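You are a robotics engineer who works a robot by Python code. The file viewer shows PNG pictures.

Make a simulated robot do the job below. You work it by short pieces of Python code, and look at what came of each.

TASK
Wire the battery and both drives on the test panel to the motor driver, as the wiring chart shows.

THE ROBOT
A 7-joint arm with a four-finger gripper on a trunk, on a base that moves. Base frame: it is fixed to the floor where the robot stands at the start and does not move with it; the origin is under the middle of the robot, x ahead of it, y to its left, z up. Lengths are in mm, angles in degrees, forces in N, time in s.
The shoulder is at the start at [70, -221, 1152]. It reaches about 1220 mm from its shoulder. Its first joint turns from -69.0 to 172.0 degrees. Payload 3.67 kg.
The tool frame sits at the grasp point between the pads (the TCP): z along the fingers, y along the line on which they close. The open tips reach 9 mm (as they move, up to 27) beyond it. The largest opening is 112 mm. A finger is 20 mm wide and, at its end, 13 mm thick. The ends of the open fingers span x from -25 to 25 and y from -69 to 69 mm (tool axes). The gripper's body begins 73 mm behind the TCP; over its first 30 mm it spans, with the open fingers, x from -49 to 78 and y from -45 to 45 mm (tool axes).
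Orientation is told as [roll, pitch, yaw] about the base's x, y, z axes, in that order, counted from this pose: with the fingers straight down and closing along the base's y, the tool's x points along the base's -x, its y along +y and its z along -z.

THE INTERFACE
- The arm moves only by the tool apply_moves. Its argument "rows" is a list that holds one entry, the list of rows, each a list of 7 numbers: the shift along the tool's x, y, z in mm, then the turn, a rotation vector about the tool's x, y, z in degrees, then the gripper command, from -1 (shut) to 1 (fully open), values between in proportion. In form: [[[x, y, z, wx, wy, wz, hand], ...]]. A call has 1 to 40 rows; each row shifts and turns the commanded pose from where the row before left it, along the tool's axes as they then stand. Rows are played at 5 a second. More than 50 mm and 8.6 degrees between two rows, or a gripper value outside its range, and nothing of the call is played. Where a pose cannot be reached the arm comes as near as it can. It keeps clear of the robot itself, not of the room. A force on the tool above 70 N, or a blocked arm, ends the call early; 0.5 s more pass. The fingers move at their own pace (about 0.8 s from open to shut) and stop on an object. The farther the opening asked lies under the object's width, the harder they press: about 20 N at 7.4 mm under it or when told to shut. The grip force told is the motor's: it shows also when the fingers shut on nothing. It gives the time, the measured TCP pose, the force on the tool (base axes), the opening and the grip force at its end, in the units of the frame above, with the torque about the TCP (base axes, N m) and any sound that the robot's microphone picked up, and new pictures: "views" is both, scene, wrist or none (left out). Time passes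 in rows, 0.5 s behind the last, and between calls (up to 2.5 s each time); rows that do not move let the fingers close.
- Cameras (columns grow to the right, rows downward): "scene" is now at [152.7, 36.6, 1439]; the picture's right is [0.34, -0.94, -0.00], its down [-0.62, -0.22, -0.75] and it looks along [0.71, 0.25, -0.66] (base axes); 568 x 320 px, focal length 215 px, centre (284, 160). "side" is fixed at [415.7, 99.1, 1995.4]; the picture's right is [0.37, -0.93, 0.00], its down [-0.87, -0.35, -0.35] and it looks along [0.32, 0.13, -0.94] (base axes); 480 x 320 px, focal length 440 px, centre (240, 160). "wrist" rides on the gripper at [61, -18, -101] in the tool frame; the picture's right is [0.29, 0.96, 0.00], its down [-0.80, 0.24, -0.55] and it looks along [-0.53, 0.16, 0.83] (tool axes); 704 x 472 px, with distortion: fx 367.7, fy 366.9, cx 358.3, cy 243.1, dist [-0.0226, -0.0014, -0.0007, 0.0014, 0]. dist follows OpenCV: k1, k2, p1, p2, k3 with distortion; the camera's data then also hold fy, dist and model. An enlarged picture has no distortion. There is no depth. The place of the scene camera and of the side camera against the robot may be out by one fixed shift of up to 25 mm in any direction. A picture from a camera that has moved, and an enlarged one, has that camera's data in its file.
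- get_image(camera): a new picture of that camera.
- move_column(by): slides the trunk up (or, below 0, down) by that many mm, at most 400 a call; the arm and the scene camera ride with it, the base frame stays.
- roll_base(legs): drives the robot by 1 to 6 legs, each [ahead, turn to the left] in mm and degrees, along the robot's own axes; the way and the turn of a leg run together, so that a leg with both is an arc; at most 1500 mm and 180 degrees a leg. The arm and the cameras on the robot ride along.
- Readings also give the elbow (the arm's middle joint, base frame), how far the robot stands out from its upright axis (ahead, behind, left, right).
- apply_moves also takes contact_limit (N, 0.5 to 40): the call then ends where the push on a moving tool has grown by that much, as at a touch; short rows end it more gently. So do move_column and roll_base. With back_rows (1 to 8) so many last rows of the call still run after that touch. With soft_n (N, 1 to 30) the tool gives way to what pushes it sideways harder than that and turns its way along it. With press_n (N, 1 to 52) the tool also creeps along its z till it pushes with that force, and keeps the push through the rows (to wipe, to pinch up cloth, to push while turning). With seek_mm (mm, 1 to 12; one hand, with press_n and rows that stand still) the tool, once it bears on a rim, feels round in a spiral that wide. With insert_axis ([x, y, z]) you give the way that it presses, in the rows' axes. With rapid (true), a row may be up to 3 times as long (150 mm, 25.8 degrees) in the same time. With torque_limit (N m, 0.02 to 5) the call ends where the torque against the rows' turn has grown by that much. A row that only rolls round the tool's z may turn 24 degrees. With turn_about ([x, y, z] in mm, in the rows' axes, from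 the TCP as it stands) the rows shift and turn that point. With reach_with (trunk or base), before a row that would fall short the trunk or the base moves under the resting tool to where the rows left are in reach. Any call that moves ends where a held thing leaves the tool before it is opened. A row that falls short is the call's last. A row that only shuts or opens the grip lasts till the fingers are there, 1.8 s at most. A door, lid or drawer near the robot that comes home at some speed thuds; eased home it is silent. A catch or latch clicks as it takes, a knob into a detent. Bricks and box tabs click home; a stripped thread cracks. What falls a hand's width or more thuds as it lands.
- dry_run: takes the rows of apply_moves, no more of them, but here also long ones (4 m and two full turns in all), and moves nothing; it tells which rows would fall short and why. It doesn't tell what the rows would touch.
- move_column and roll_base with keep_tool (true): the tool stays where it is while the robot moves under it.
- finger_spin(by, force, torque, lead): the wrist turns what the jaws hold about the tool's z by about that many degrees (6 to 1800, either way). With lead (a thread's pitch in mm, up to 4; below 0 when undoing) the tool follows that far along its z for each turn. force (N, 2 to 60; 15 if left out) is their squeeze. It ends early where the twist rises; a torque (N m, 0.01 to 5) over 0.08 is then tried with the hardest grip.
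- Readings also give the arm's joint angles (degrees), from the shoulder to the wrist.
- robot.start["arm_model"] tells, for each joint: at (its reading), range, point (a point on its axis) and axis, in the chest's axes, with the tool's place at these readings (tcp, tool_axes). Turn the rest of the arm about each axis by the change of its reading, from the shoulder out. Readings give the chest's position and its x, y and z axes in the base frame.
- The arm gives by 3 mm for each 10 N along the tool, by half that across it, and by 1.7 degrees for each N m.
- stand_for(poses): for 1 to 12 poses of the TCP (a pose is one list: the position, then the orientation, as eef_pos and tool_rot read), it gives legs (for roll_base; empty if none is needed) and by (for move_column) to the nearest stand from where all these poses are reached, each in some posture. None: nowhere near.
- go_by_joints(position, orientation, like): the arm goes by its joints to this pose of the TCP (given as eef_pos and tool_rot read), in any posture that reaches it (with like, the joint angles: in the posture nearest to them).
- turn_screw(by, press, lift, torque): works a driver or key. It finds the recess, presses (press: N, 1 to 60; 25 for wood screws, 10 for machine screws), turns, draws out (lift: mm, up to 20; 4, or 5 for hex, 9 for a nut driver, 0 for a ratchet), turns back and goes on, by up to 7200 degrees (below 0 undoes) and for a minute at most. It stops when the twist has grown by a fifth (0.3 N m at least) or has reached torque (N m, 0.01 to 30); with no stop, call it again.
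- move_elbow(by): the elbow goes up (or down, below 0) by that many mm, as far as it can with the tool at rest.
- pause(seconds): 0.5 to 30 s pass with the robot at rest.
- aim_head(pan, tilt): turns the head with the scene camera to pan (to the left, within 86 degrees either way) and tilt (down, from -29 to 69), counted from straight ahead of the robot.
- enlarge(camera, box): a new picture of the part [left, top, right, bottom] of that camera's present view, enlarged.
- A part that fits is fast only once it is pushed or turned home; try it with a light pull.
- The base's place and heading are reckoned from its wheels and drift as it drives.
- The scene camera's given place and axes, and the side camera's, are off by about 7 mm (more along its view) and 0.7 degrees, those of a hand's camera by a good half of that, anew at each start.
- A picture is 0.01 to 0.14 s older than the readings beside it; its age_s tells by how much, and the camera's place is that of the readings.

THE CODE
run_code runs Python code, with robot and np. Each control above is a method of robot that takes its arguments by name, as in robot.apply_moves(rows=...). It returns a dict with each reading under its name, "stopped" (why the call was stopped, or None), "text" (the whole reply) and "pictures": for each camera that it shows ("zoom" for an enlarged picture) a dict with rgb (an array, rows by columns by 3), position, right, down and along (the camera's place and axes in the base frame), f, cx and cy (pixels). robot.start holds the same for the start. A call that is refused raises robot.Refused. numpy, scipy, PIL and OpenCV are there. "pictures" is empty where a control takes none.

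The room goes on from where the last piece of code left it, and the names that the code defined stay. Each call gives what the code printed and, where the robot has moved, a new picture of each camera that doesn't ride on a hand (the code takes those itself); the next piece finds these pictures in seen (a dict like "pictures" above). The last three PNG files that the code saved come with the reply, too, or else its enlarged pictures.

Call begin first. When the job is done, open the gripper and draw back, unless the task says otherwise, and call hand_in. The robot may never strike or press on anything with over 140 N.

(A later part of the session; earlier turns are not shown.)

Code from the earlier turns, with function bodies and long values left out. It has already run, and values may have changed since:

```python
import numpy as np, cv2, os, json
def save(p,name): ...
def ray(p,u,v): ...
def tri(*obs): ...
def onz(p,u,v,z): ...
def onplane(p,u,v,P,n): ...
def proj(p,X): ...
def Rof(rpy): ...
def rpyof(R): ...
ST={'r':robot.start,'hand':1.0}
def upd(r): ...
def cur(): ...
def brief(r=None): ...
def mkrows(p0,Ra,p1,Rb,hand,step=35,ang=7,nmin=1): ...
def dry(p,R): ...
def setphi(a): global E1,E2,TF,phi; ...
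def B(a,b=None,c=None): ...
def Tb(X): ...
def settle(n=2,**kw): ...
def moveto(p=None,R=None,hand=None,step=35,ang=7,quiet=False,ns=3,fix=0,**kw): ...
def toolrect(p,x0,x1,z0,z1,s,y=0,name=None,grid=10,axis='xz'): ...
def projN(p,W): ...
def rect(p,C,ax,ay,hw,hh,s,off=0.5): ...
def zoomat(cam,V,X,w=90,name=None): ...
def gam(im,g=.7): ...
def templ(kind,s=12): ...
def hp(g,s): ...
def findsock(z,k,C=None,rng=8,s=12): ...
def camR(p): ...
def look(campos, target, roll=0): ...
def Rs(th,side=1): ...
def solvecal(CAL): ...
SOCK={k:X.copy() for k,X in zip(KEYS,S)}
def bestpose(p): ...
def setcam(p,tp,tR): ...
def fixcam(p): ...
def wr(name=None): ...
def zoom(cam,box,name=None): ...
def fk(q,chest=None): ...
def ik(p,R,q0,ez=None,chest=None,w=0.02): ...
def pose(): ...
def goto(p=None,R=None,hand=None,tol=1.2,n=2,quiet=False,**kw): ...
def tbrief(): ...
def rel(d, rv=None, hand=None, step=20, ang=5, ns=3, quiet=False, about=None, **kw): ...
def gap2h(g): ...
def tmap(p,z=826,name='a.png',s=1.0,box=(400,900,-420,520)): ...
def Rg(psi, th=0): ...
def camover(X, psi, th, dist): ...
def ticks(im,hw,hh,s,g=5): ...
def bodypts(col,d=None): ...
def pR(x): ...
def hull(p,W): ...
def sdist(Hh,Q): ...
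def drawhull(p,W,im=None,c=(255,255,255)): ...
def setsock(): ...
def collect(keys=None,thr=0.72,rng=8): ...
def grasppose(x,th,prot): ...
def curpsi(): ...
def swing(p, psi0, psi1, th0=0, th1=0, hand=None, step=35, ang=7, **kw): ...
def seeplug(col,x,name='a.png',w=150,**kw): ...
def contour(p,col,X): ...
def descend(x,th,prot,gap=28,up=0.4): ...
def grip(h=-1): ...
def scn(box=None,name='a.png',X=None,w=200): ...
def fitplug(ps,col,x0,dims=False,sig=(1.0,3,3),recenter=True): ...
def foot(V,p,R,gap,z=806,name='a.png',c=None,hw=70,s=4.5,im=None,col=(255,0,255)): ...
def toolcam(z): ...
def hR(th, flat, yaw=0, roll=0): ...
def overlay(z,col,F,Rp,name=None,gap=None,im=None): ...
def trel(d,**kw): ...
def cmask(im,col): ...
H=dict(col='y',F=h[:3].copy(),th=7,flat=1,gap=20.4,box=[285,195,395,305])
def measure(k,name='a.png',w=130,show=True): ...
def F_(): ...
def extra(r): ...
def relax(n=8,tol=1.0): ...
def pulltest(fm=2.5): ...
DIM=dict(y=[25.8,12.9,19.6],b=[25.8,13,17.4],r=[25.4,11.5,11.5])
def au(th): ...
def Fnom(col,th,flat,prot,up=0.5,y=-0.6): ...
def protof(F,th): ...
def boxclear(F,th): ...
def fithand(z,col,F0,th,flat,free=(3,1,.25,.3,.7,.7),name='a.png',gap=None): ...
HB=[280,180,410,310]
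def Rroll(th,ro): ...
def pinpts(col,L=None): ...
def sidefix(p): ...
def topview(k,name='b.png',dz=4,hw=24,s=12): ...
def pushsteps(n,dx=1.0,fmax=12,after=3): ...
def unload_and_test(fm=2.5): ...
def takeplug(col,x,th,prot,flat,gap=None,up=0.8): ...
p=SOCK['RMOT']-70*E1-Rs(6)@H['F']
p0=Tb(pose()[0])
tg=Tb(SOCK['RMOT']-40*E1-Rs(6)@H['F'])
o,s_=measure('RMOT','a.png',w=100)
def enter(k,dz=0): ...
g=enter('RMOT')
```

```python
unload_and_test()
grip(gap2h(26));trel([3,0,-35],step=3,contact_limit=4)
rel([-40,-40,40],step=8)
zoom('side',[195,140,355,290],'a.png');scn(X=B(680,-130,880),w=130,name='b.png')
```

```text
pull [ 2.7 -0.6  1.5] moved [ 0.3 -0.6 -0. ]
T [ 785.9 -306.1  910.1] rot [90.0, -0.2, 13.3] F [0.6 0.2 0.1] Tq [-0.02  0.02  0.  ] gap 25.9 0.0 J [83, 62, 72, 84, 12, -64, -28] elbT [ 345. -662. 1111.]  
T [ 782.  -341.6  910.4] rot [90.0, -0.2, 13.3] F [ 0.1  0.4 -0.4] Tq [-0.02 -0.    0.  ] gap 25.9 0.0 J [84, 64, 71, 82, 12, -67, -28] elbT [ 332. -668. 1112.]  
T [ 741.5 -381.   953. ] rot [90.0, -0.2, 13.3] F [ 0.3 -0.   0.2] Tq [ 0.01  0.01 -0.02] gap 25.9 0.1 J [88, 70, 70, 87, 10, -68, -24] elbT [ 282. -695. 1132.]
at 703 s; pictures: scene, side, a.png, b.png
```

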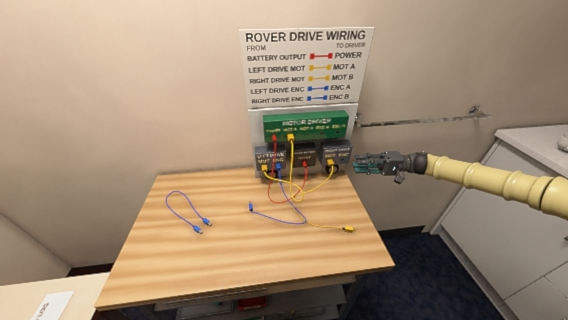

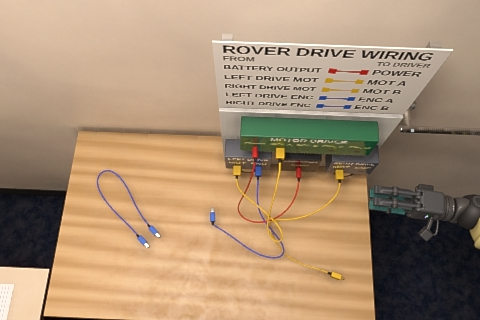

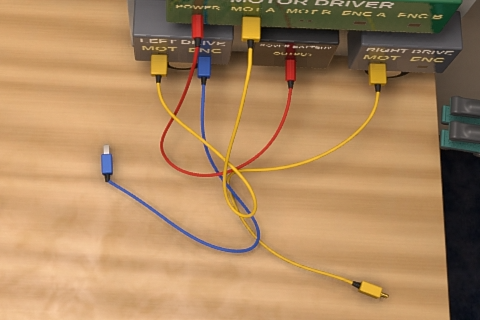

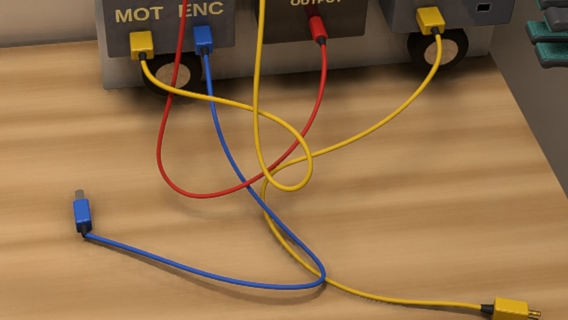

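```python
rel([-40,0,60],step=15,quiet=True)
goto(B(620,-320,1030),Rg(0,0),n=0,step=15,ang=5)
upd(robot.move_elbow(by=110))
cen=B(562,-292,810);p,R=camover(cen,-100,0,240);swing(p+[0,0,60],0,-100,hand=gap2h(70),step=15)
goto(p,R,n=0);V=wr()
xy=seeplug('y',[560,-303,810.6,-105,0,0],name='c.png');p,R=grasppose(xy,7.5,13.5);print(dry(p,R));foot(V,p,R,24,name='b.png');
```

```text
T [ 622.2 -319.6 1033.2] rot [0.0, -0.1, 19.5] F [-0.1 -0.3 -0.1] Tq [-0.   -0.07 -0.03] gap 25.9 0.0 J [124, 64, 62, 120, -76, -86, 52] elbT [ 296. -675. 1282.]  
T [ 561.2 -247.8  975.2] rot [-0.1, -0.1, -80.0] F [-0.2  0.  -0.1] Tq [-0.   -0.01  0.  ] gap 69.6 0.0 J [147, 42, 25, 130, -67, -54, 156] elbT [ 314. -558. 1466.]  
T [ 562.8 -247.7  916.6] rot [0.1, 0.3, -80.7] F [ 0.1  0.2 -0.5] Tq [0.03 0.01 0.03] gap 69.6 0.1 J [142, 41, 23, 130, -73, -48, 161] elbT [ 350. -549. 1451.]  
plug [ 559.37 -303.05  810.89 -108.84   -0.22    2.42] 7.7
every row is in reach
at 716 s; pictures: scene, side, c.png, b.png
```

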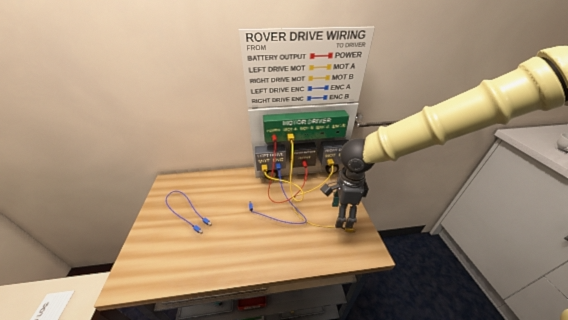

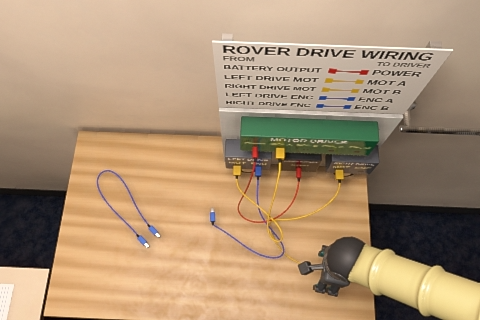

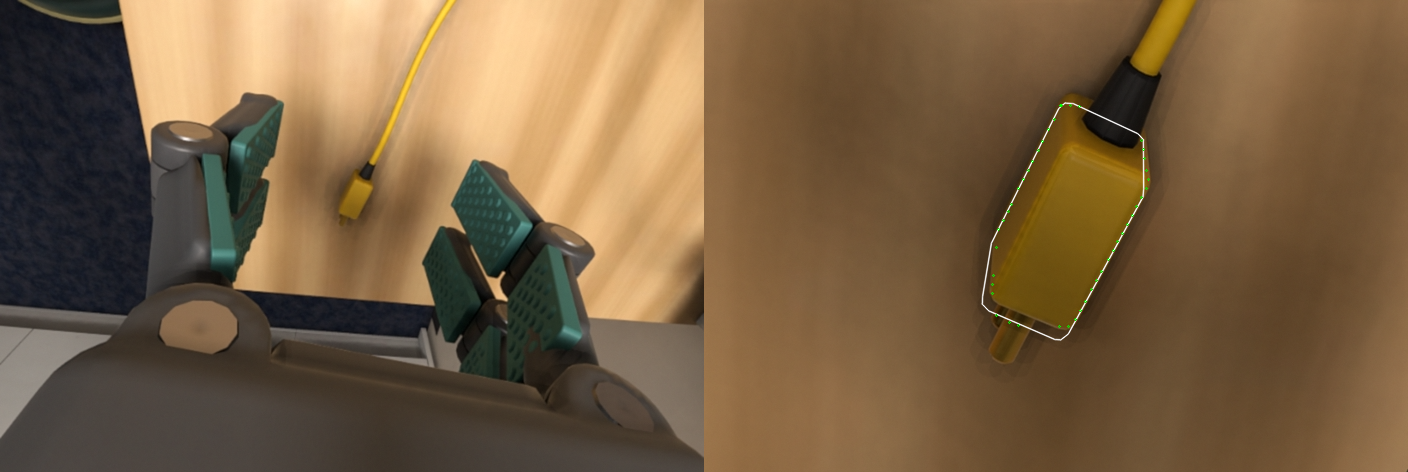

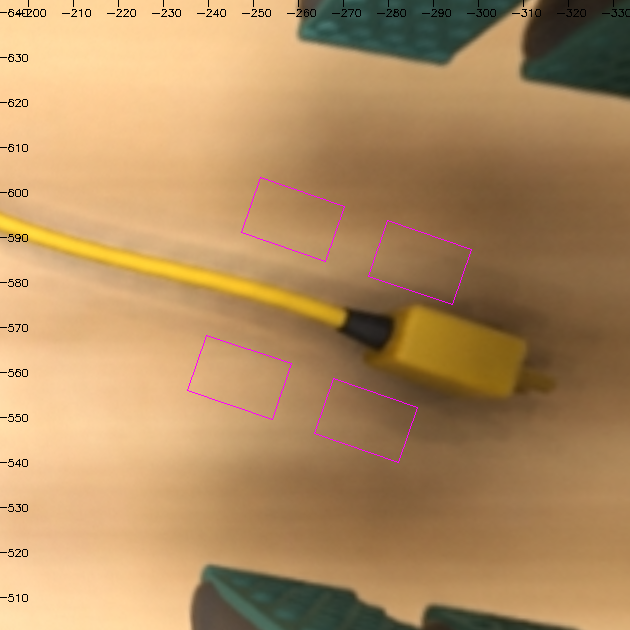

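```python
def takeplug(col,x,th,prot,flat,gap=None,up=0.8):
    wdt=DIM[col][2 if flat else 1];gap=gap or wdt+11
    if not descend(x,th,prot,gap=gap,up=up): return False
    for i in range(5):
        F,Rp=fithand(zoom('wrist',HB),col,Fnom(col,th,flat,prot),th,flat,free=(3,2,.25,.3,2,1),gap=gap,name='a.png')
        e=protof(F,th)-prot;ey=F[1]+0.3
        if abs(e)<0.7 and abs(ey)<1.5 or i==4: break
        if abs(e)>6: print('fit doubtful');return False
        a,u=au(th);d=Tb(cur()[1]@(a*e+[0,ey,0]));d[2]=0;rel(d*.7,quiet=True)
    grip();rel([0,0,12],step=3,quiet=True)
    F=F.copy();F[1]=-0.35
    H.clear();H.update(col=col,F=F,th=th,flat=flat,Rp=hR(th,flat))
    overlay(zoom('wrist',HB),col,F,H['Rp'],'b.png',ST['r']['finger_gap']);return True
xy[:2]+=[0.4,1.2]
p,R=grasppose(xy,7.5,13.5);goto(p+[0,0,50],R,n=0,hand=gap2h(24))
takeplug('y',xy,7.5,13.5,0)
```

```text
T [ 575.4 -259.2  882.5] rot [-0.3, -7.8, -89.3] F [ 0.  -0.  -0.2] Tq [0.02 0.   0.  ] gap 23.7 0.1 J [137, 34, 22, 126, -74, -50, 171] elbT [ 398. -500. 1450.]  
T [ 573.3 -262.4  830.2] rot [-0.2, -7.3, -89.2] F [-0.1  0.4  1. ] Tq [0.   0.01 0.  ] gap 23.7 0.0 J [134, 27, 15, 126, -75, -38, 172] elbT [ 434. -446. 1455.] STOP stopped in row 6: the force on the tool changed by as much as was asked; the commanded pose now lies on the row's line, as far along as the tool got 
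at [ 0.38 -0.78  1.16] F [-0.28 -0.32  0.02]
in hand [-37.72  -0.02  25.22] d [-1.03  0.58 -0.04 -0.03  0.84  0.57] prot 12.5 box 3.3 cost 41.2
in hand [-38.79   0.08  25.37] d [ 0.05  0.68 -0.05 -0.03  1.09  0.89] prot 13.6 box 4.4 cost 45.9
T [ 574.4 -261.7  830.5] rot [-0.3, -7.3, -89.2] F [-0.3  0.1  0.1] Tq [0.02 0.02 0.01] gap 13.4 19.6 J [134, 27, 15, 126, -75, -38, 172] elbT [ 435. -447. 1454.]
at 729 s; pictures: scene, side, a.png, b.png
```

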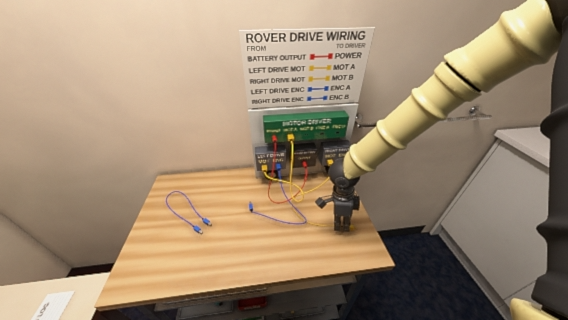

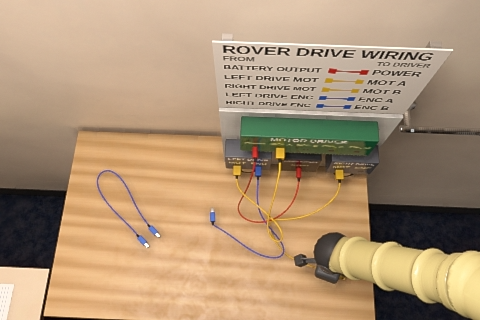

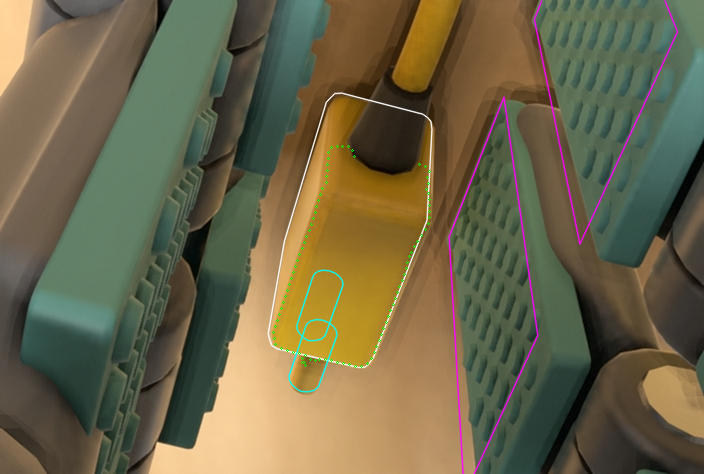

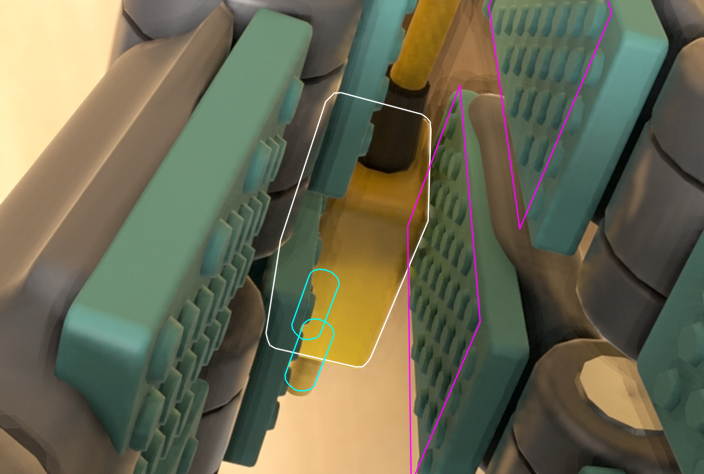

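```python
swing(B(555,-360,880),-109,-85,7.5,7.5,step=6,ang=3)
swing(B(600,-360,1020),-85,-40,7.5,7.5,step=8,ang=3)
scn(X=B(680,-200,900),w=150,name='a.png')
swing(B(670,-260,1080),-40,0,7.5,7.5,step=8,ang=3)
p=SOCK['MOTB']-75*E1-Rs(7.5)@H['F'];print(dry(p,Rs(7.5)))
goto(p+B(-10,-20,25),Rroll(7.5,45),n=0,step=8,ang=3)
goto(p,Rs(7.5),n=0,step=8,ang=3)
p0=Tb(pose()[0]);tg=Tb(SOCK['MOTB']-40*E1-Rs(7.5)@H['F']);rel(tg-p0,step=4,contact_limit=3)
o,s_=measure('MOTB','b.png');topview('MOTB','c.png',dz=0);
```

```text
T [ 554.4 -358.6  879.7] rot [-0.3, -7.9, -65.7] F [-0.1  0.1 -0. ] Tq [0.04 0.03 0.01] gap 13.4 19.8 J [146, 30, 2, 129, -74, -34, 138] elbT [ 355. -477. 1514.]  
T [ 598.1 -360.1 1019.8] rot [0.2, -7.5, -20.5] F [-0.3  0.6 -0.2] Tq [ 0.01 -0.    0.03] gap 13.4 19.4 J [160, 42, 10, 125, -67, -52, 84] elbT [ 243. -563. 1509.]  
T [ 670.  -260.4 1080. ] rot [0.1, -7.7, 19.6] F [0.4 0.3 0.1] Tq [-0.01 -0.01  0.02] gap 13.4 20.4 J [150, 40, 29, 117, -61, -58, 47] elbT [ 304. -544. 1493.]  
every row is in reach
T [ 697.4 -218.5 1071.7] rot [45.1, -5.2, 14.3] F [ 0.2  0.3 -0.2] Tq [ 0.02 -0.01  0.01] gap 13.4 20.1 J [133, 61, 45, 112, -36, -45, 25] elbT [ 293. -659. 1327.]  
T [ 711.2 -200.2 1046.4] rot [90.0, -0.3, 12.2] F [ 0.2  0.2 -0. ] Tq [-0.01 -0.01  0.02] gap 13.4 19.5 J [96, 68, 70, 108, 13, -45, -20] elbT [ 304. -690. 1163.]  
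T [ 745.6 -199.7 1045. ] rot [90.0, -0.3, 12.2] F [ 0.1 -0.3 -0.2] Tq [-0.01  0.   -0.03] gap 13.4 19.6 J [96, 65, 70, 103, 14, -46, -20] elbT [ 327. -674. 1166.]  
MOTB: gap 28.07 de2 -2.03 dz -0.90 score 0.87 map [-2.  -1.1] yaw 0.15 pitch 0.17 roll 0.06
at 752 s; pictures: scene, side, a.png, b.png, c.png
```

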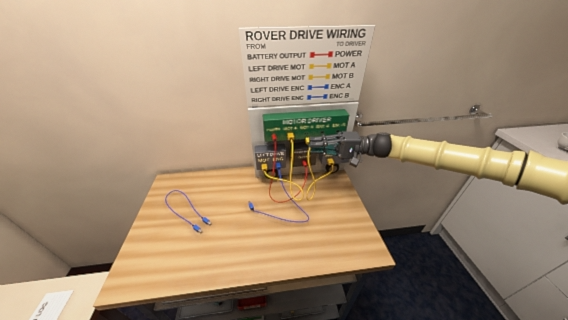

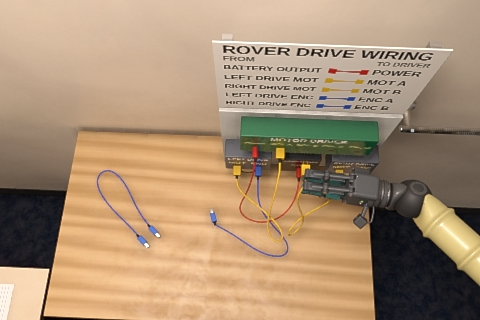

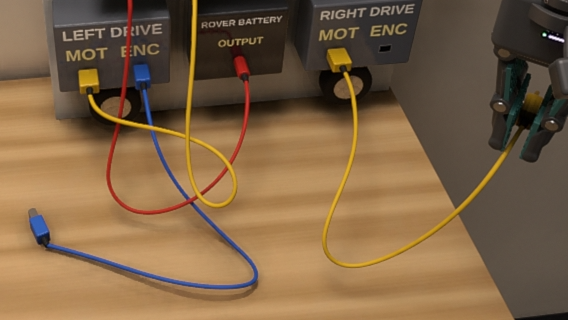

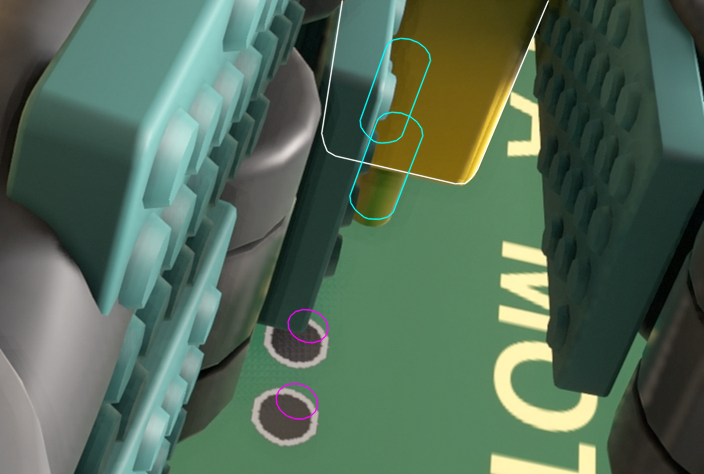

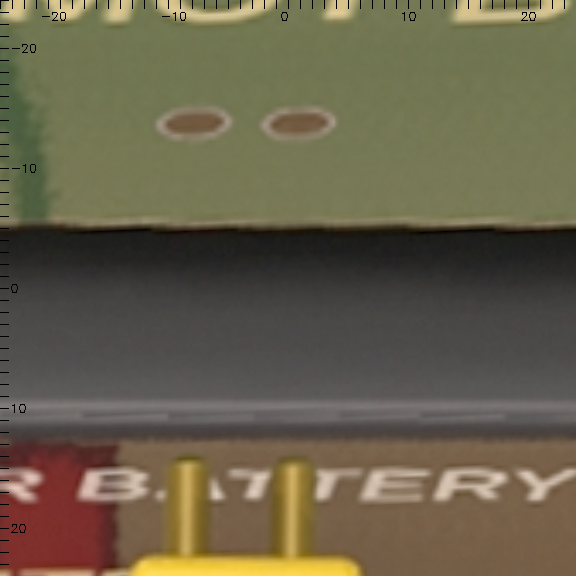

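```python
rel([o[0]-11,-0.6,-0.6],step=3,contact_limit=3);o,s_=measure('MOTB',None,w=100)
rel([o[0]-4.5,0,o[2]*.5],step=2,contact_limit=3);o,s_=measure('MOTB','a.png',w=100);topview('MOTB','c.png',dz=0);
```

```text
T [ 760.4 -198.5 1044.3] rot [90.0, -0.3, 12.2] F [-0.2 -0.3 -0.2] Tq [-0.05  0.02  0.  ] gap 13.4 19.5 J [96, 63, 70, 100, 14, -47, -20] elbT [ 338. -668. 1164.]  
MOTB: gap 13.25 de2 -2.52 dz -0.41 score 0.70 map [-0.5 -1.8] yaw 0.17 pitch 0.15 roll 0.02
T [ 768.3 -198.8 1044. ] rot [90.0, -0.3, 12.2] F [ 0.1 -0.1 -0.2] Tq [-0.02  0.04  0.03] gap 13.4 19.7 J [96, 62, 70, 99, 14, -48, -20] elbT [ 346. -664. 1165.]  
MOTB: gap 5.69 de2 -0.72 dz 0.90 score 0.61 map [0.1 0.1] yaw 0.15 pitch 0.28 roll 0.02
at 756 s; pictures: scene, side, a.png, c.png
```

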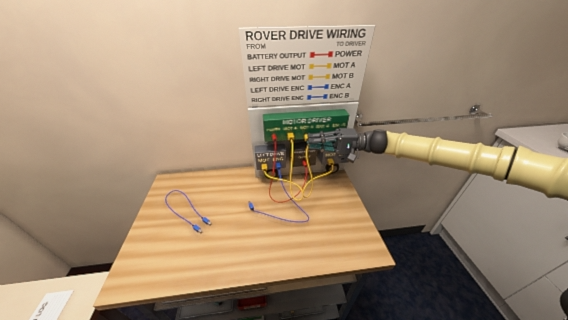

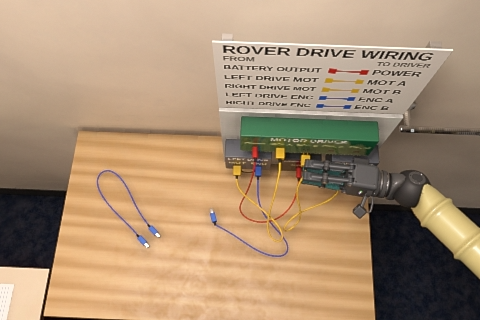

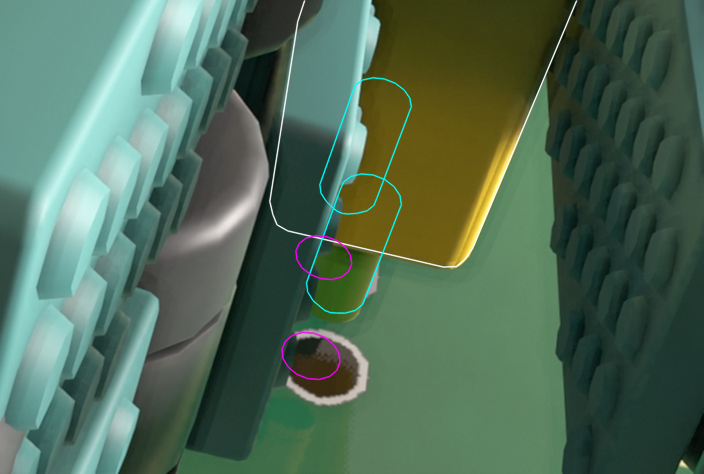

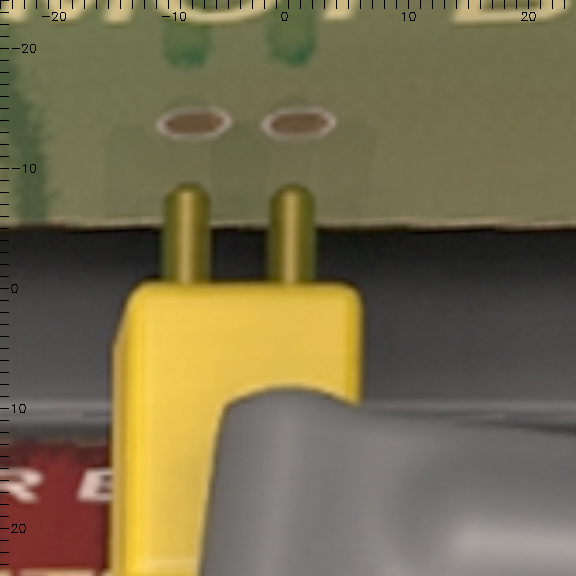

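```python
rel([1.5,-0.5,0.6],quiet=True)
g=enter('MOTB')
if g<-1.6:
    hd=pushsteps(17,fmax=15,after=5)
topview('MOTB','b.png',dz=0);
```

```text
T [ 775.4 -200.5 1044.7] rot [90.1, -0.5, 12.2] F [-0.9 -0.7  1.7] Tq [ 0.05 -0.04 -0.01] gap 13.4 19.8 J [96, 62, 70, 98, 14, -49, -20] elbT [ 349. -662. 1165.] STOP stopped in row 11: the force on the tool changed by as much as was asked; the commanded pose now lies on the row's line, as far along as the tool got 
0 pos [ 775.7 -200.2 1044.9] F [-1.2 -0.2  1.2] Tq [ 0.02 -0.06  0.03] gap 13.4 []
1 pos [ 776.3 -200.  1044.7] F [-3.6  0.   1.4] Tq [ 0.03 -0.06  0.06] gap 13.4 []
2 pos [ 776.5 -200.  1044.7] F [-3.9 -0.4  1.3] Tq [-0.01 -0.05  0.07] gap 13.4 []
3 pos [ 778.3 -199.9 1045.6] F [-4.6  0.2  0.9] Tq [-0.01 -0.06  0.07] gap 13.4 []
MOTB: gap -4.41 de2 -0.73 dz -0.10 score 0.29 map [-1.   0.3] yaw 0.36 pitch 0.31 roll 0.07
0 pos [ 778.7 -199.9 1045.6] F [-6.4 -0.4  1.1] Tq [ 0.   -0.05  0.12] gap 13.4 []
1 pos [ 778.2 -199.4 1044.9] F [-6.7 -0.3  1. ] Tq [ 0.02 -0.09  0.15] gap 13.4 []
2 pos [ 779.2 -199.4 1044.8] F [-8.7 -0.3  0.7] Tq [ 0.04 -0.04  0.17] gap 13.4 []
3 pos [ 780.6 -200.  1045. ] F [-11.3  -0.3  -0.8] Tq [-0.03  0.06  0.2 ] gap 13.4 []
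4 pos [ 781.  -200.  1045.1] F [-12.5  -0.2  -2. ] Tq [-0.02  0.09  0.28] gap 13.4 []
5 pos [ 783.2 -199.2 1045.5] F [-9.1 -0.5  0.9] Tq [-0.01 -0.03  0.21] gap 13.4 []
6 pos [ 784.  -199.3 1044.3] F [-9.  -0.4 -1.3] Tq [-0.07  0.05  0.19] gap 13.4 ['heard: snap']
7 pos [ 784.5 -199.7 1044.8] F [-13.4  -2.4  -1.8] Tq [-0.01  0.07  0.22] gap 13.4 []
8 pos [ 785.  -200.2 1045.3] F [-14.4  -1.3  -1.5] Tq [-0.05  0.08  0.29] gap 13.4 []
9 pos [ 784.6 -200.1 1044.6] F [-13.4  -0.4  -0.2] Tq [-0.02  0.04  0.27] gap 13.4 []
10 pos [ 785.2 -200.2 1044.4] F [-18.1  -0.3  -0.6] Tq [0.   0.01 0.37] gap 13.4 []
at 773 s; pictures: scene, side, a.png, b.png
```

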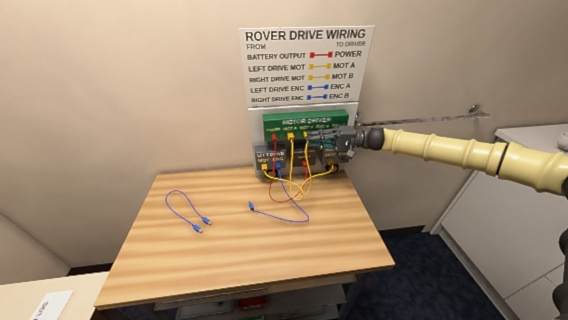

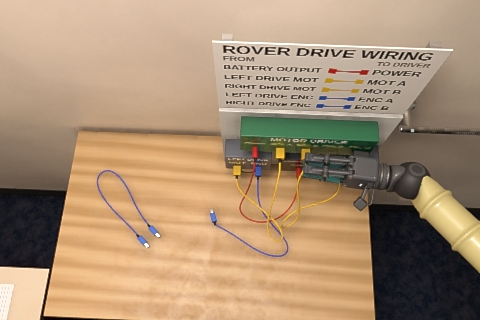

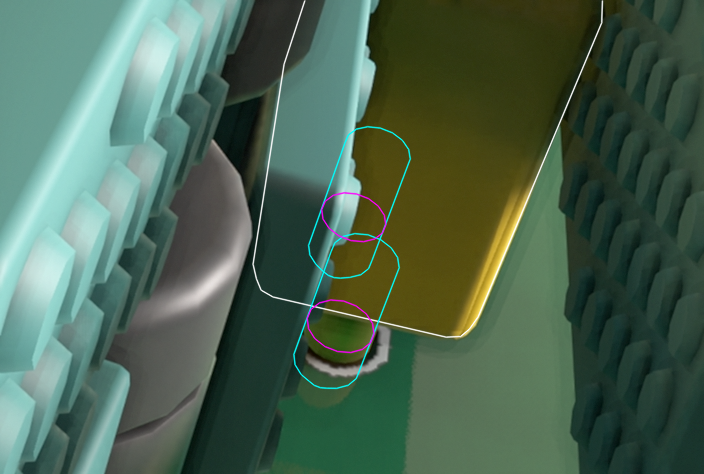

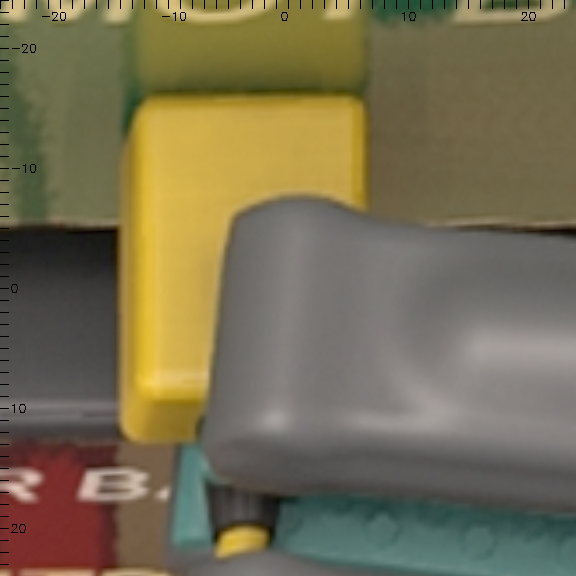

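```python
unload_and_test()
grip(gap2h(26));trel([3,0,-35],step=3,contact_limit=4)
rel([-40,-40,40],step=8);topview('MOTB','a.png',dz=0)
goto(B(620,-200,1120),Rg(0,0),n=0,step=15,ang=5)
goto(B(600,60,1080),Rg(10,0),n=0,step=20,hand=gap2h(70))
cen=B(705,42,810);p,R=camover(cen,15,0,240);goto(p,R,n=0);V=wr()
xb=seeplug('b',[718,46,809.5,15,0,0],name='c.png');p,R=grasppose(xb,5,13);foot(V,p,R,23,name='b.png');
```

```text
pull [5.8 2.  1. ] moved [-1.1  0.7  0.1]
T [ 783.9 -199.2 1044. ] rot [90.1, -0.4, 12.3] F [0.4 0.1 0.3] Tq [-0.   -0.01  0.03] gap 26.2 0.1 J [96, 61, 70, 97, 14, -49, -20] elbT [ 355. -657. 1165.]  
T [ 774.7 -234.6 1044.2] rot [90.1, -0.4, 12.3] F [-0.2 -0.3  0.3] Tq [-0.02 -0.    0.  ] gap 26.2 0.0 J [97, 64, 69, 96, 14, -52, -20] elbT [ 335. -671. 1169.]  
T [ 737.  -274.7 1082.9] rot [90.1, -0.4, 12.3] F [-0.2  0.1 -0.2] Tq [ 0.05  0.05 -0.03] gap 26.2 0.1 J [102, 70, 68, 101, 11, -54, -15] elbT [ 280. -697. 1181.]  
T [ 619.6 -199.5 1121.2] rot [0.1, -0.2, 19.5] F [-0.1  0.1  0. ] Tq [0.02 0.02 0.01] gap 26.2 0.1 J [147, 42, 42, 118, -56, -72, 53] elbT [ 315. -548. 1476.]  
T [ 600.3   59.  1081.3] rot [-0.1, 0.4, 29.3] F [ 0.1  0.3 -0.1] Tq [ 0.   -0.02 -0.01] gap 69.5 0.1 J [137, 17, 55, 112, -50, -63, 61] elbT [ 433. -342. 1505.]  
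T [663.4  24.  914.5] rot [-0.1, 0.0, 34.6] F [ 0.2 -0.1 -0.8] Tq [0.01 0.03 0.  ] gap 69.5 0.2 J [125, 15, 46, 109, -62, -52, 56] elbT [ 504. -332. 1420.]  
plug [719.36  49.6  809.61  18.65   0.08   1.4 ] 10.6
at 798 s; pictures: scene, side, a.png, c.png, b.png
```

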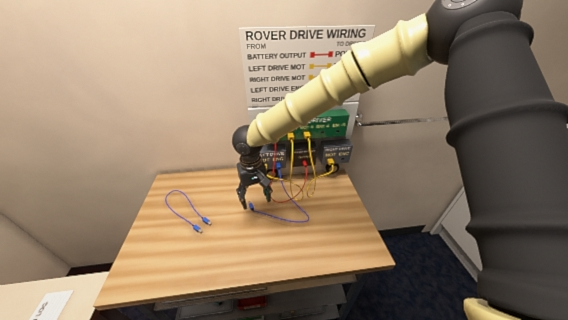

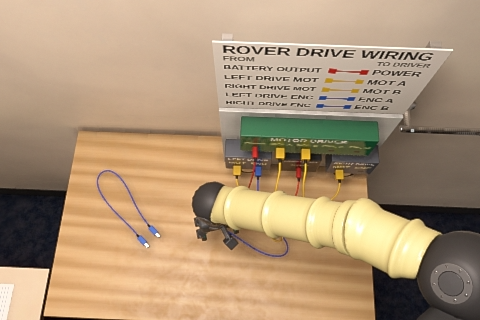

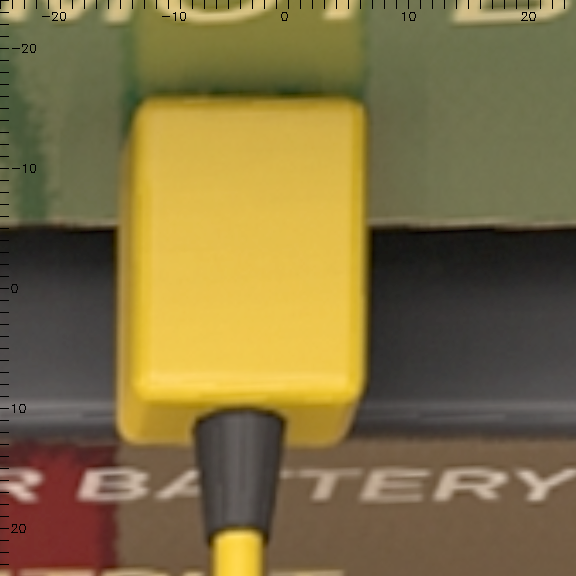

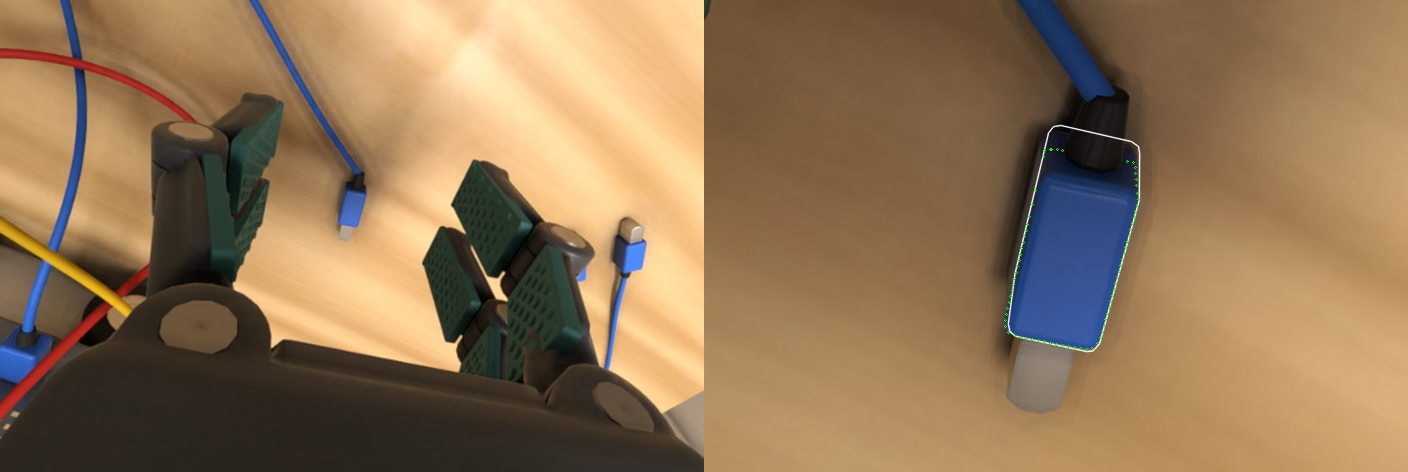

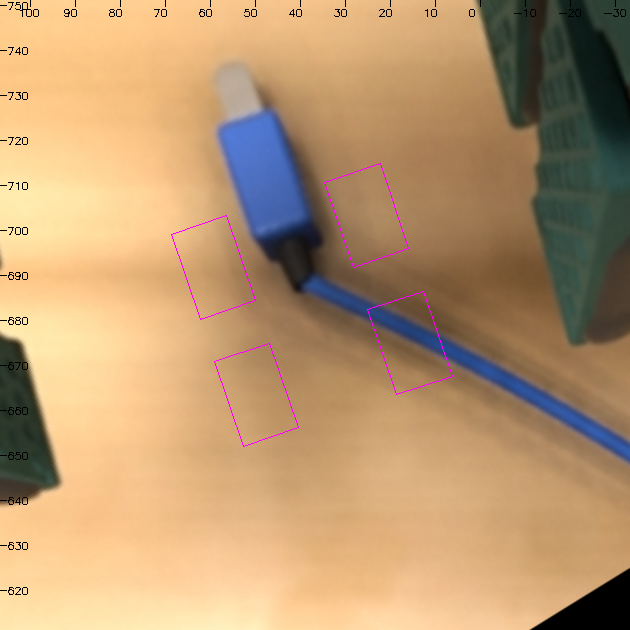

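```python
c=Tb(B(xb[:3])-pR(xb)[:,0]*13);ps=50
x_=np.r_[c[0]+13*np.cos(np.radians(ps)),c[1]+13*np.sin(np.radians(ps)),c[2],ps,0,0]
p,R=grasppose(x_,0,3);foot(V,p,R,38,name='a.png');
```

```text
at 798 s; pictures: a.png
```

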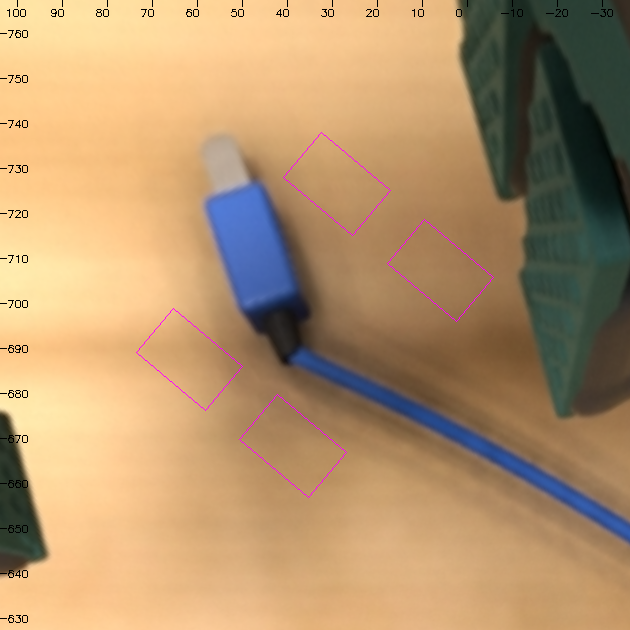

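```python
goto(p+[0,0,60],R,n=0,hand=gap2h(38))
if descend(x_,0,3,gap=38,up=1.0):
    for g in (32,26,20,16,12): rel([0,0,0],hand=gap2h(g),ns=1,quiet=True)
    wr('a.png');grip(gap2h(30));rel([-8,-8,70],step=8,hand=gap2h(30));rel([0,0,0],hand=gap2h(60));V=wr()
    xb=seeplug('b',x_,name='c.png');p,R=grasppose(xb,5,13);foot(V,p,R,23,name='b.png');
```

```text
T [698.6  33.3 886.1] rot [0.0, 0.3, 69.5] F [-0.1 -0.2  0.2] Tq [0.   0.   0.01] gap 37.4 0.0 J [118, 16, 50, 103, -67, -56, 20] elbT [ 531. -336. 1363.]  
T [697.8  32.9 828.7] rot [-0.1, 0.2, 69.5] F [ 0.8 -0.9  1. ] Tq [0.07 0.02 0.03] gap 37.4 0.0 J [114, 15, 48, 102, -71, -52, 23] elbT [ 547. -325. 1330.] STOP stopped in row 8: the force on the tool changed by as much as was asked; the commanded pose now lies on the row's line, as far along as the tool got 
at [-1.29 -0.85  1.3 ] F [-0.05  0.04 -0.24]
T [697.1  31.5 827.1] rot [0.0, 0.2, 69.6] F [ 0.1  0.1 -0.1] Tq [-0.01  0.03 -0.01] gap 29.8 0.0 J [114, 15, 48, 103, -71, -52, 22] elbT [ 548. -325. 1335.]  
T [688.5  23.  898.5] rot [0.0, 0.2, 69.6] F [0.  0.3 0.1] Tq [ 0.01 -0.01 -0.01] gap 29.6 0.1 J [119, 18, 50, 106, -67, -56, 21] elbT [ 523. -351. 1373.]  
T [688.7  22.7 898.2] rot [0.0, 0.2, 69.6] F [ 0.2 -0.   0.1] Tq [-0.   -0.01  0.02] gap 60.2 0.1 J [119, 18, 50, 106, -67, -56, 21] elbT [ 523. -351. 1373.]  
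plug [716.79  58.63 809.85  56.78  -0.31  -2.54] 7.2
at 816 s; pictures: scene, side, a.png, c.png, b.png
```

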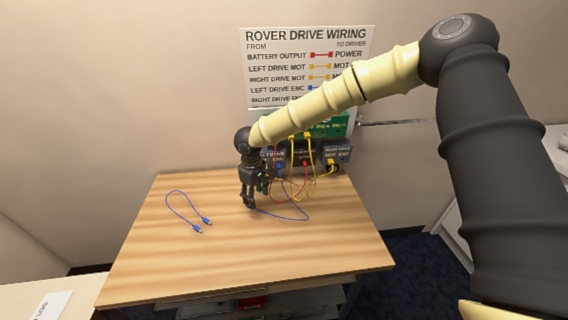

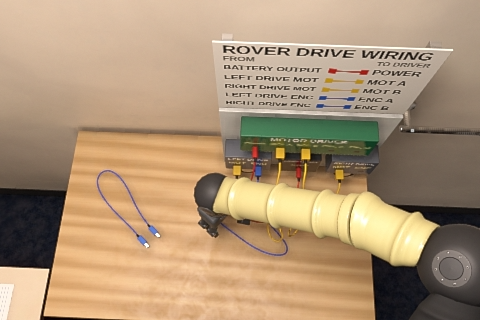

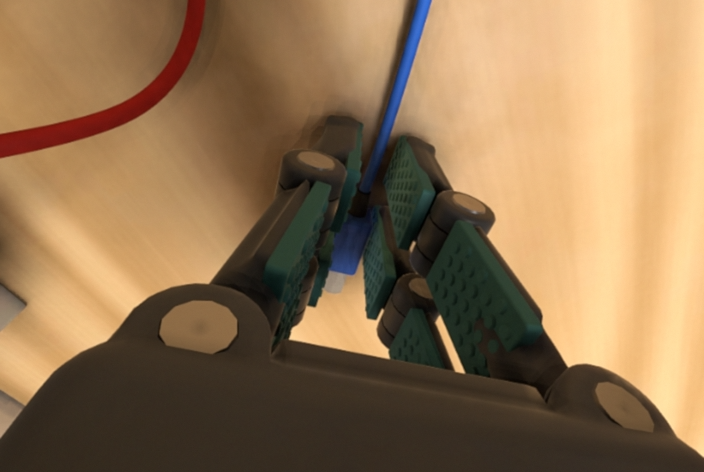

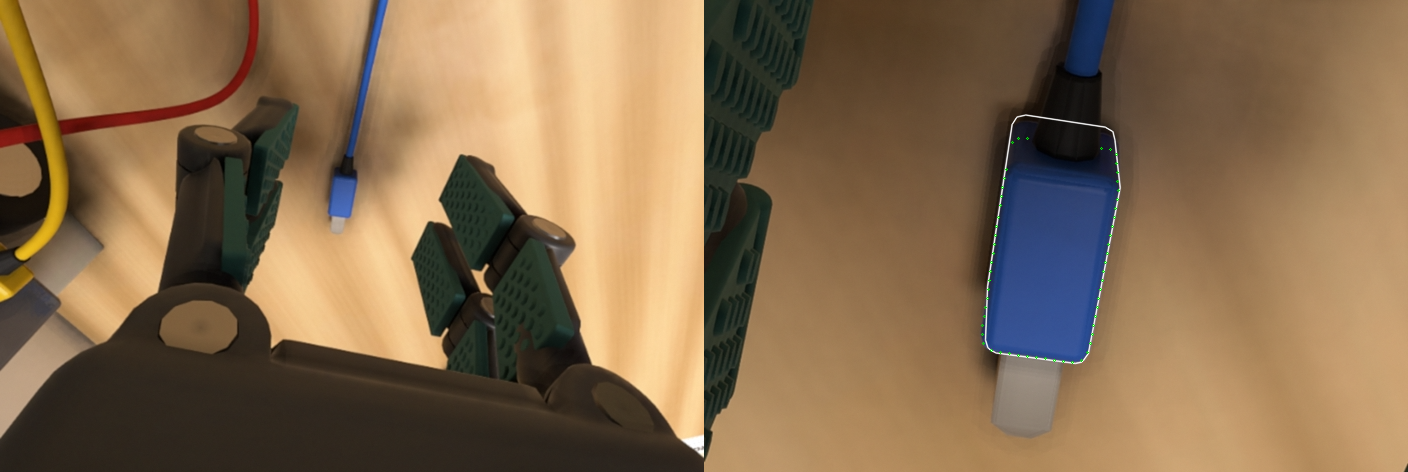

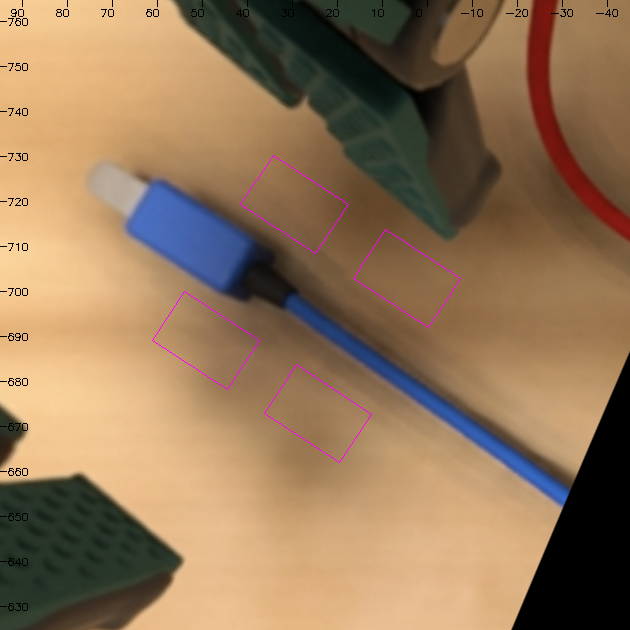

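```python
p,R=grasppose(xb,7,13);goto(p+[0,0,50],R,n=0,hand=gap2h(24))
if takeplug('b',xb,7,13,0):
    swing(B(600,40,880),57,30,7,7,step=8,ang=3,contact_limit=4)
    swing(B(520,-60,910),30,0,7,7,step=8,ang=3,contact_limit=4)
    scn(X=B(680,-130,900),w=170,name='c.png')
```

```text
T [694.8  25.1 879.9] rot [0.0, -6.9, 76.4] F [ 0.2  0.2 -0.1] Tq [0.01 0.01 0.03] gap 24.1 0.1 J [118, 20, 50, 108, -73, -49, 17] elbT [ 521. -369. 1362.]  
T [693.6  26.3 830.7] rot [0.0, -6.9, 76.4] F [-0.2  0.4  0.1] Tq [-0.05  0.02 -0.01] gap 23.6 0.1 J [114, 19, 48, 107, -77, -46, 19] elbT [ 539. -361. 1334.] STOP stopped in row 7: the force on the tool changed by as much as was asked; the commanded pose now lies on the row's line, as far along as the tool got 
at [-0.69  1.81  1.74] F [-0.11 -0.06 -0.36]
in hand [-35.06  -0.04  25.52] d [-3.11  0.56 -0.1   0.03  0.87  1.63] prot 9.9 box -0.3 cost 26.4
in hand [-37.82  -0.82  25.83] d [-0.34 -0.22 -0.08  0.03  0.84  1.81] prot 12.7 box 2.5 cost 27.4
T [692.6  23.5 831.9] rot [0.0, -6.8, 76.1] F [ 0.2  0.1 -0.1] Tq [ 0.02 -0.02 -0.02] gap 14.0 19.4 J [115, 19, 47, 107, -77, -46, 19] elbT [ 538. -360. 1337.]  
T [600.2  39.8 880. ] rot [0.2, -7.3, 49.4] F [-0.1  0.2  0. ] Tq [0.   0.   0.02] gap 14.0 19.8 J [125, 15, 45, 120, -79, -42, 60] elbT [ 506. -329. 1422.]  
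T [521.2 -58.7 909.9] rot [-0.2, -7.1, 19.7] F [-0.   0.1  0.3] Tq [-0.05 -0.05 -0.01] gap 14.6 20.3 J [136, 21, 38, 135, -84, -42, 94] elbT [ 438. -383. 1482.]
at 840 s; pictures: scene, side, a.png, b.png, c.png
```

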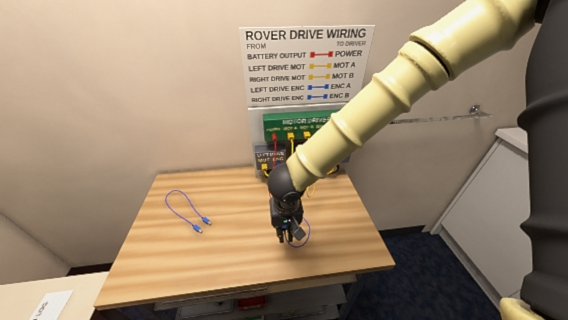

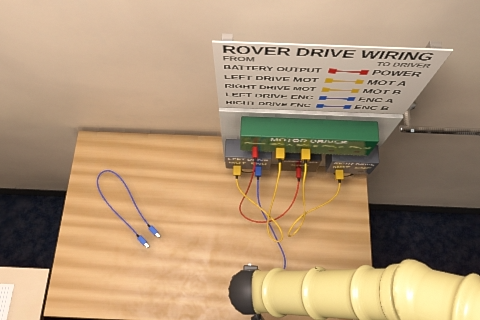

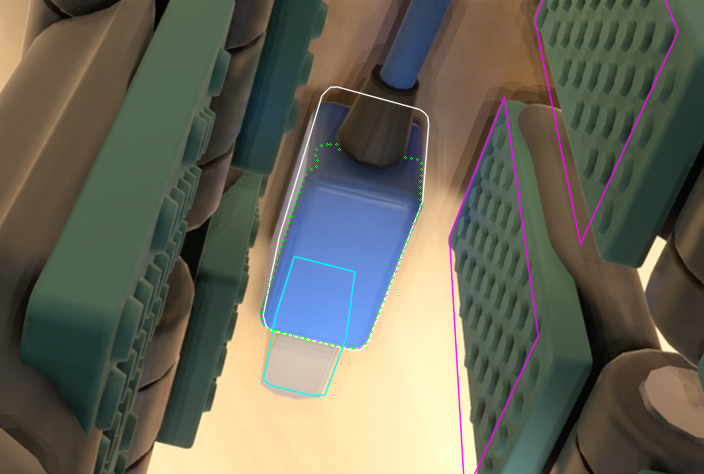

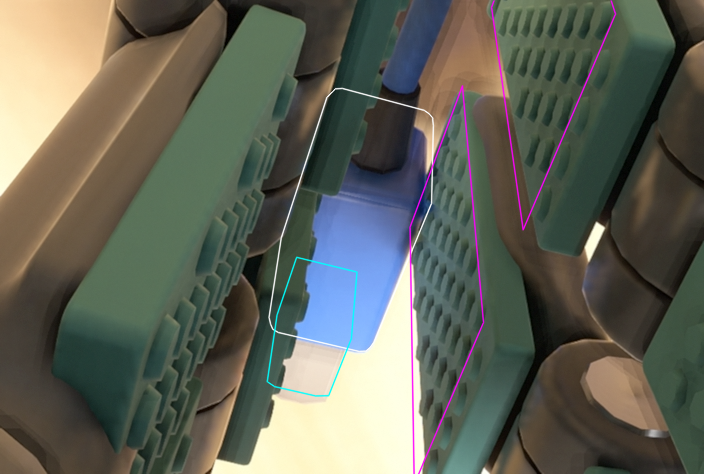

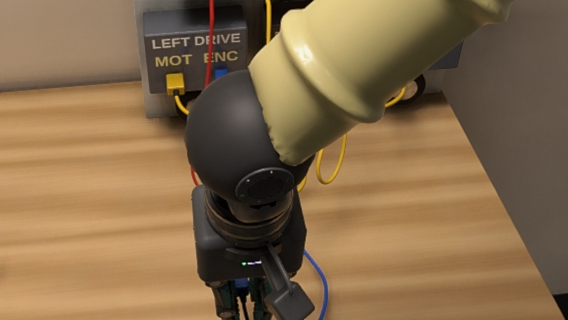

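```python
wr('a.png');overlay(zoom('wrist',HB),'b',H['F'],H['Rp'],'b.png',14.6);scn(X=B(540,-80,880),w=120,name='c.png');
```

```text
at 840 s; pictures: a.png, b.png, c.png
```

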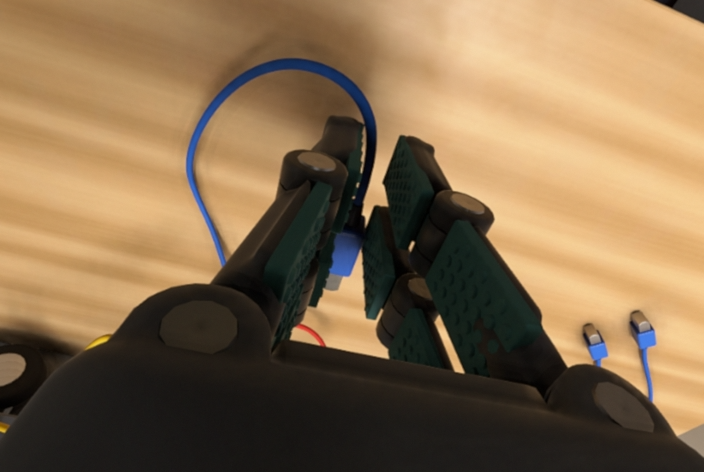

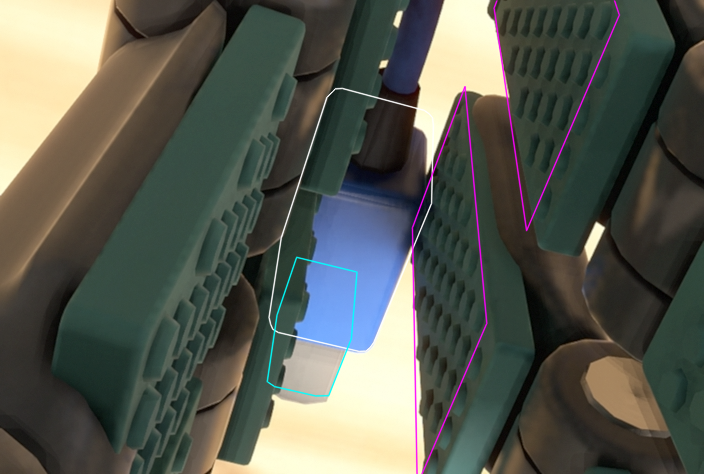

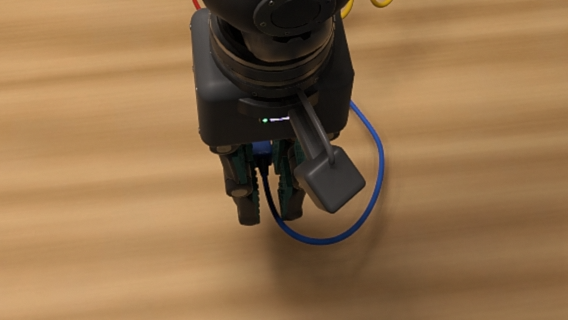

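```python
goto(B(545,-160,1000),Rg(0,7),n=0,step=6,contact_limit=2)
goto(B(610,-260,1070),Rg(0,7),n=0,step=6,contact_limit=2)
scn(X=B(660,-180,930),w=170,name='a.png');wr('b.png')
```

```text
T [ 543.  -163.7  999.8] rot [0.0, -7.1, 19.3] F [-0.1  0.1  0. ] Tq [ 0.03 -0.01  0.01] gap 14.0 19.7 J [147, 37, 34, 135, -72, -51, 73] elbT [ 334. -513. 1493.]  
T [ 610.1 -258.7 1071.5] rot [0.1, -6.6, 19.3] F [ 0.  -0.1 -0.2] Tq [-0.03 -0.04  0.  ] gap 14.0 20.1 J [152, 47, 32, 124, -65, -63, 53] elbT [ 274. -584. 1464.]
at 853 s; pictures: scene, side, a.png, b.png
```

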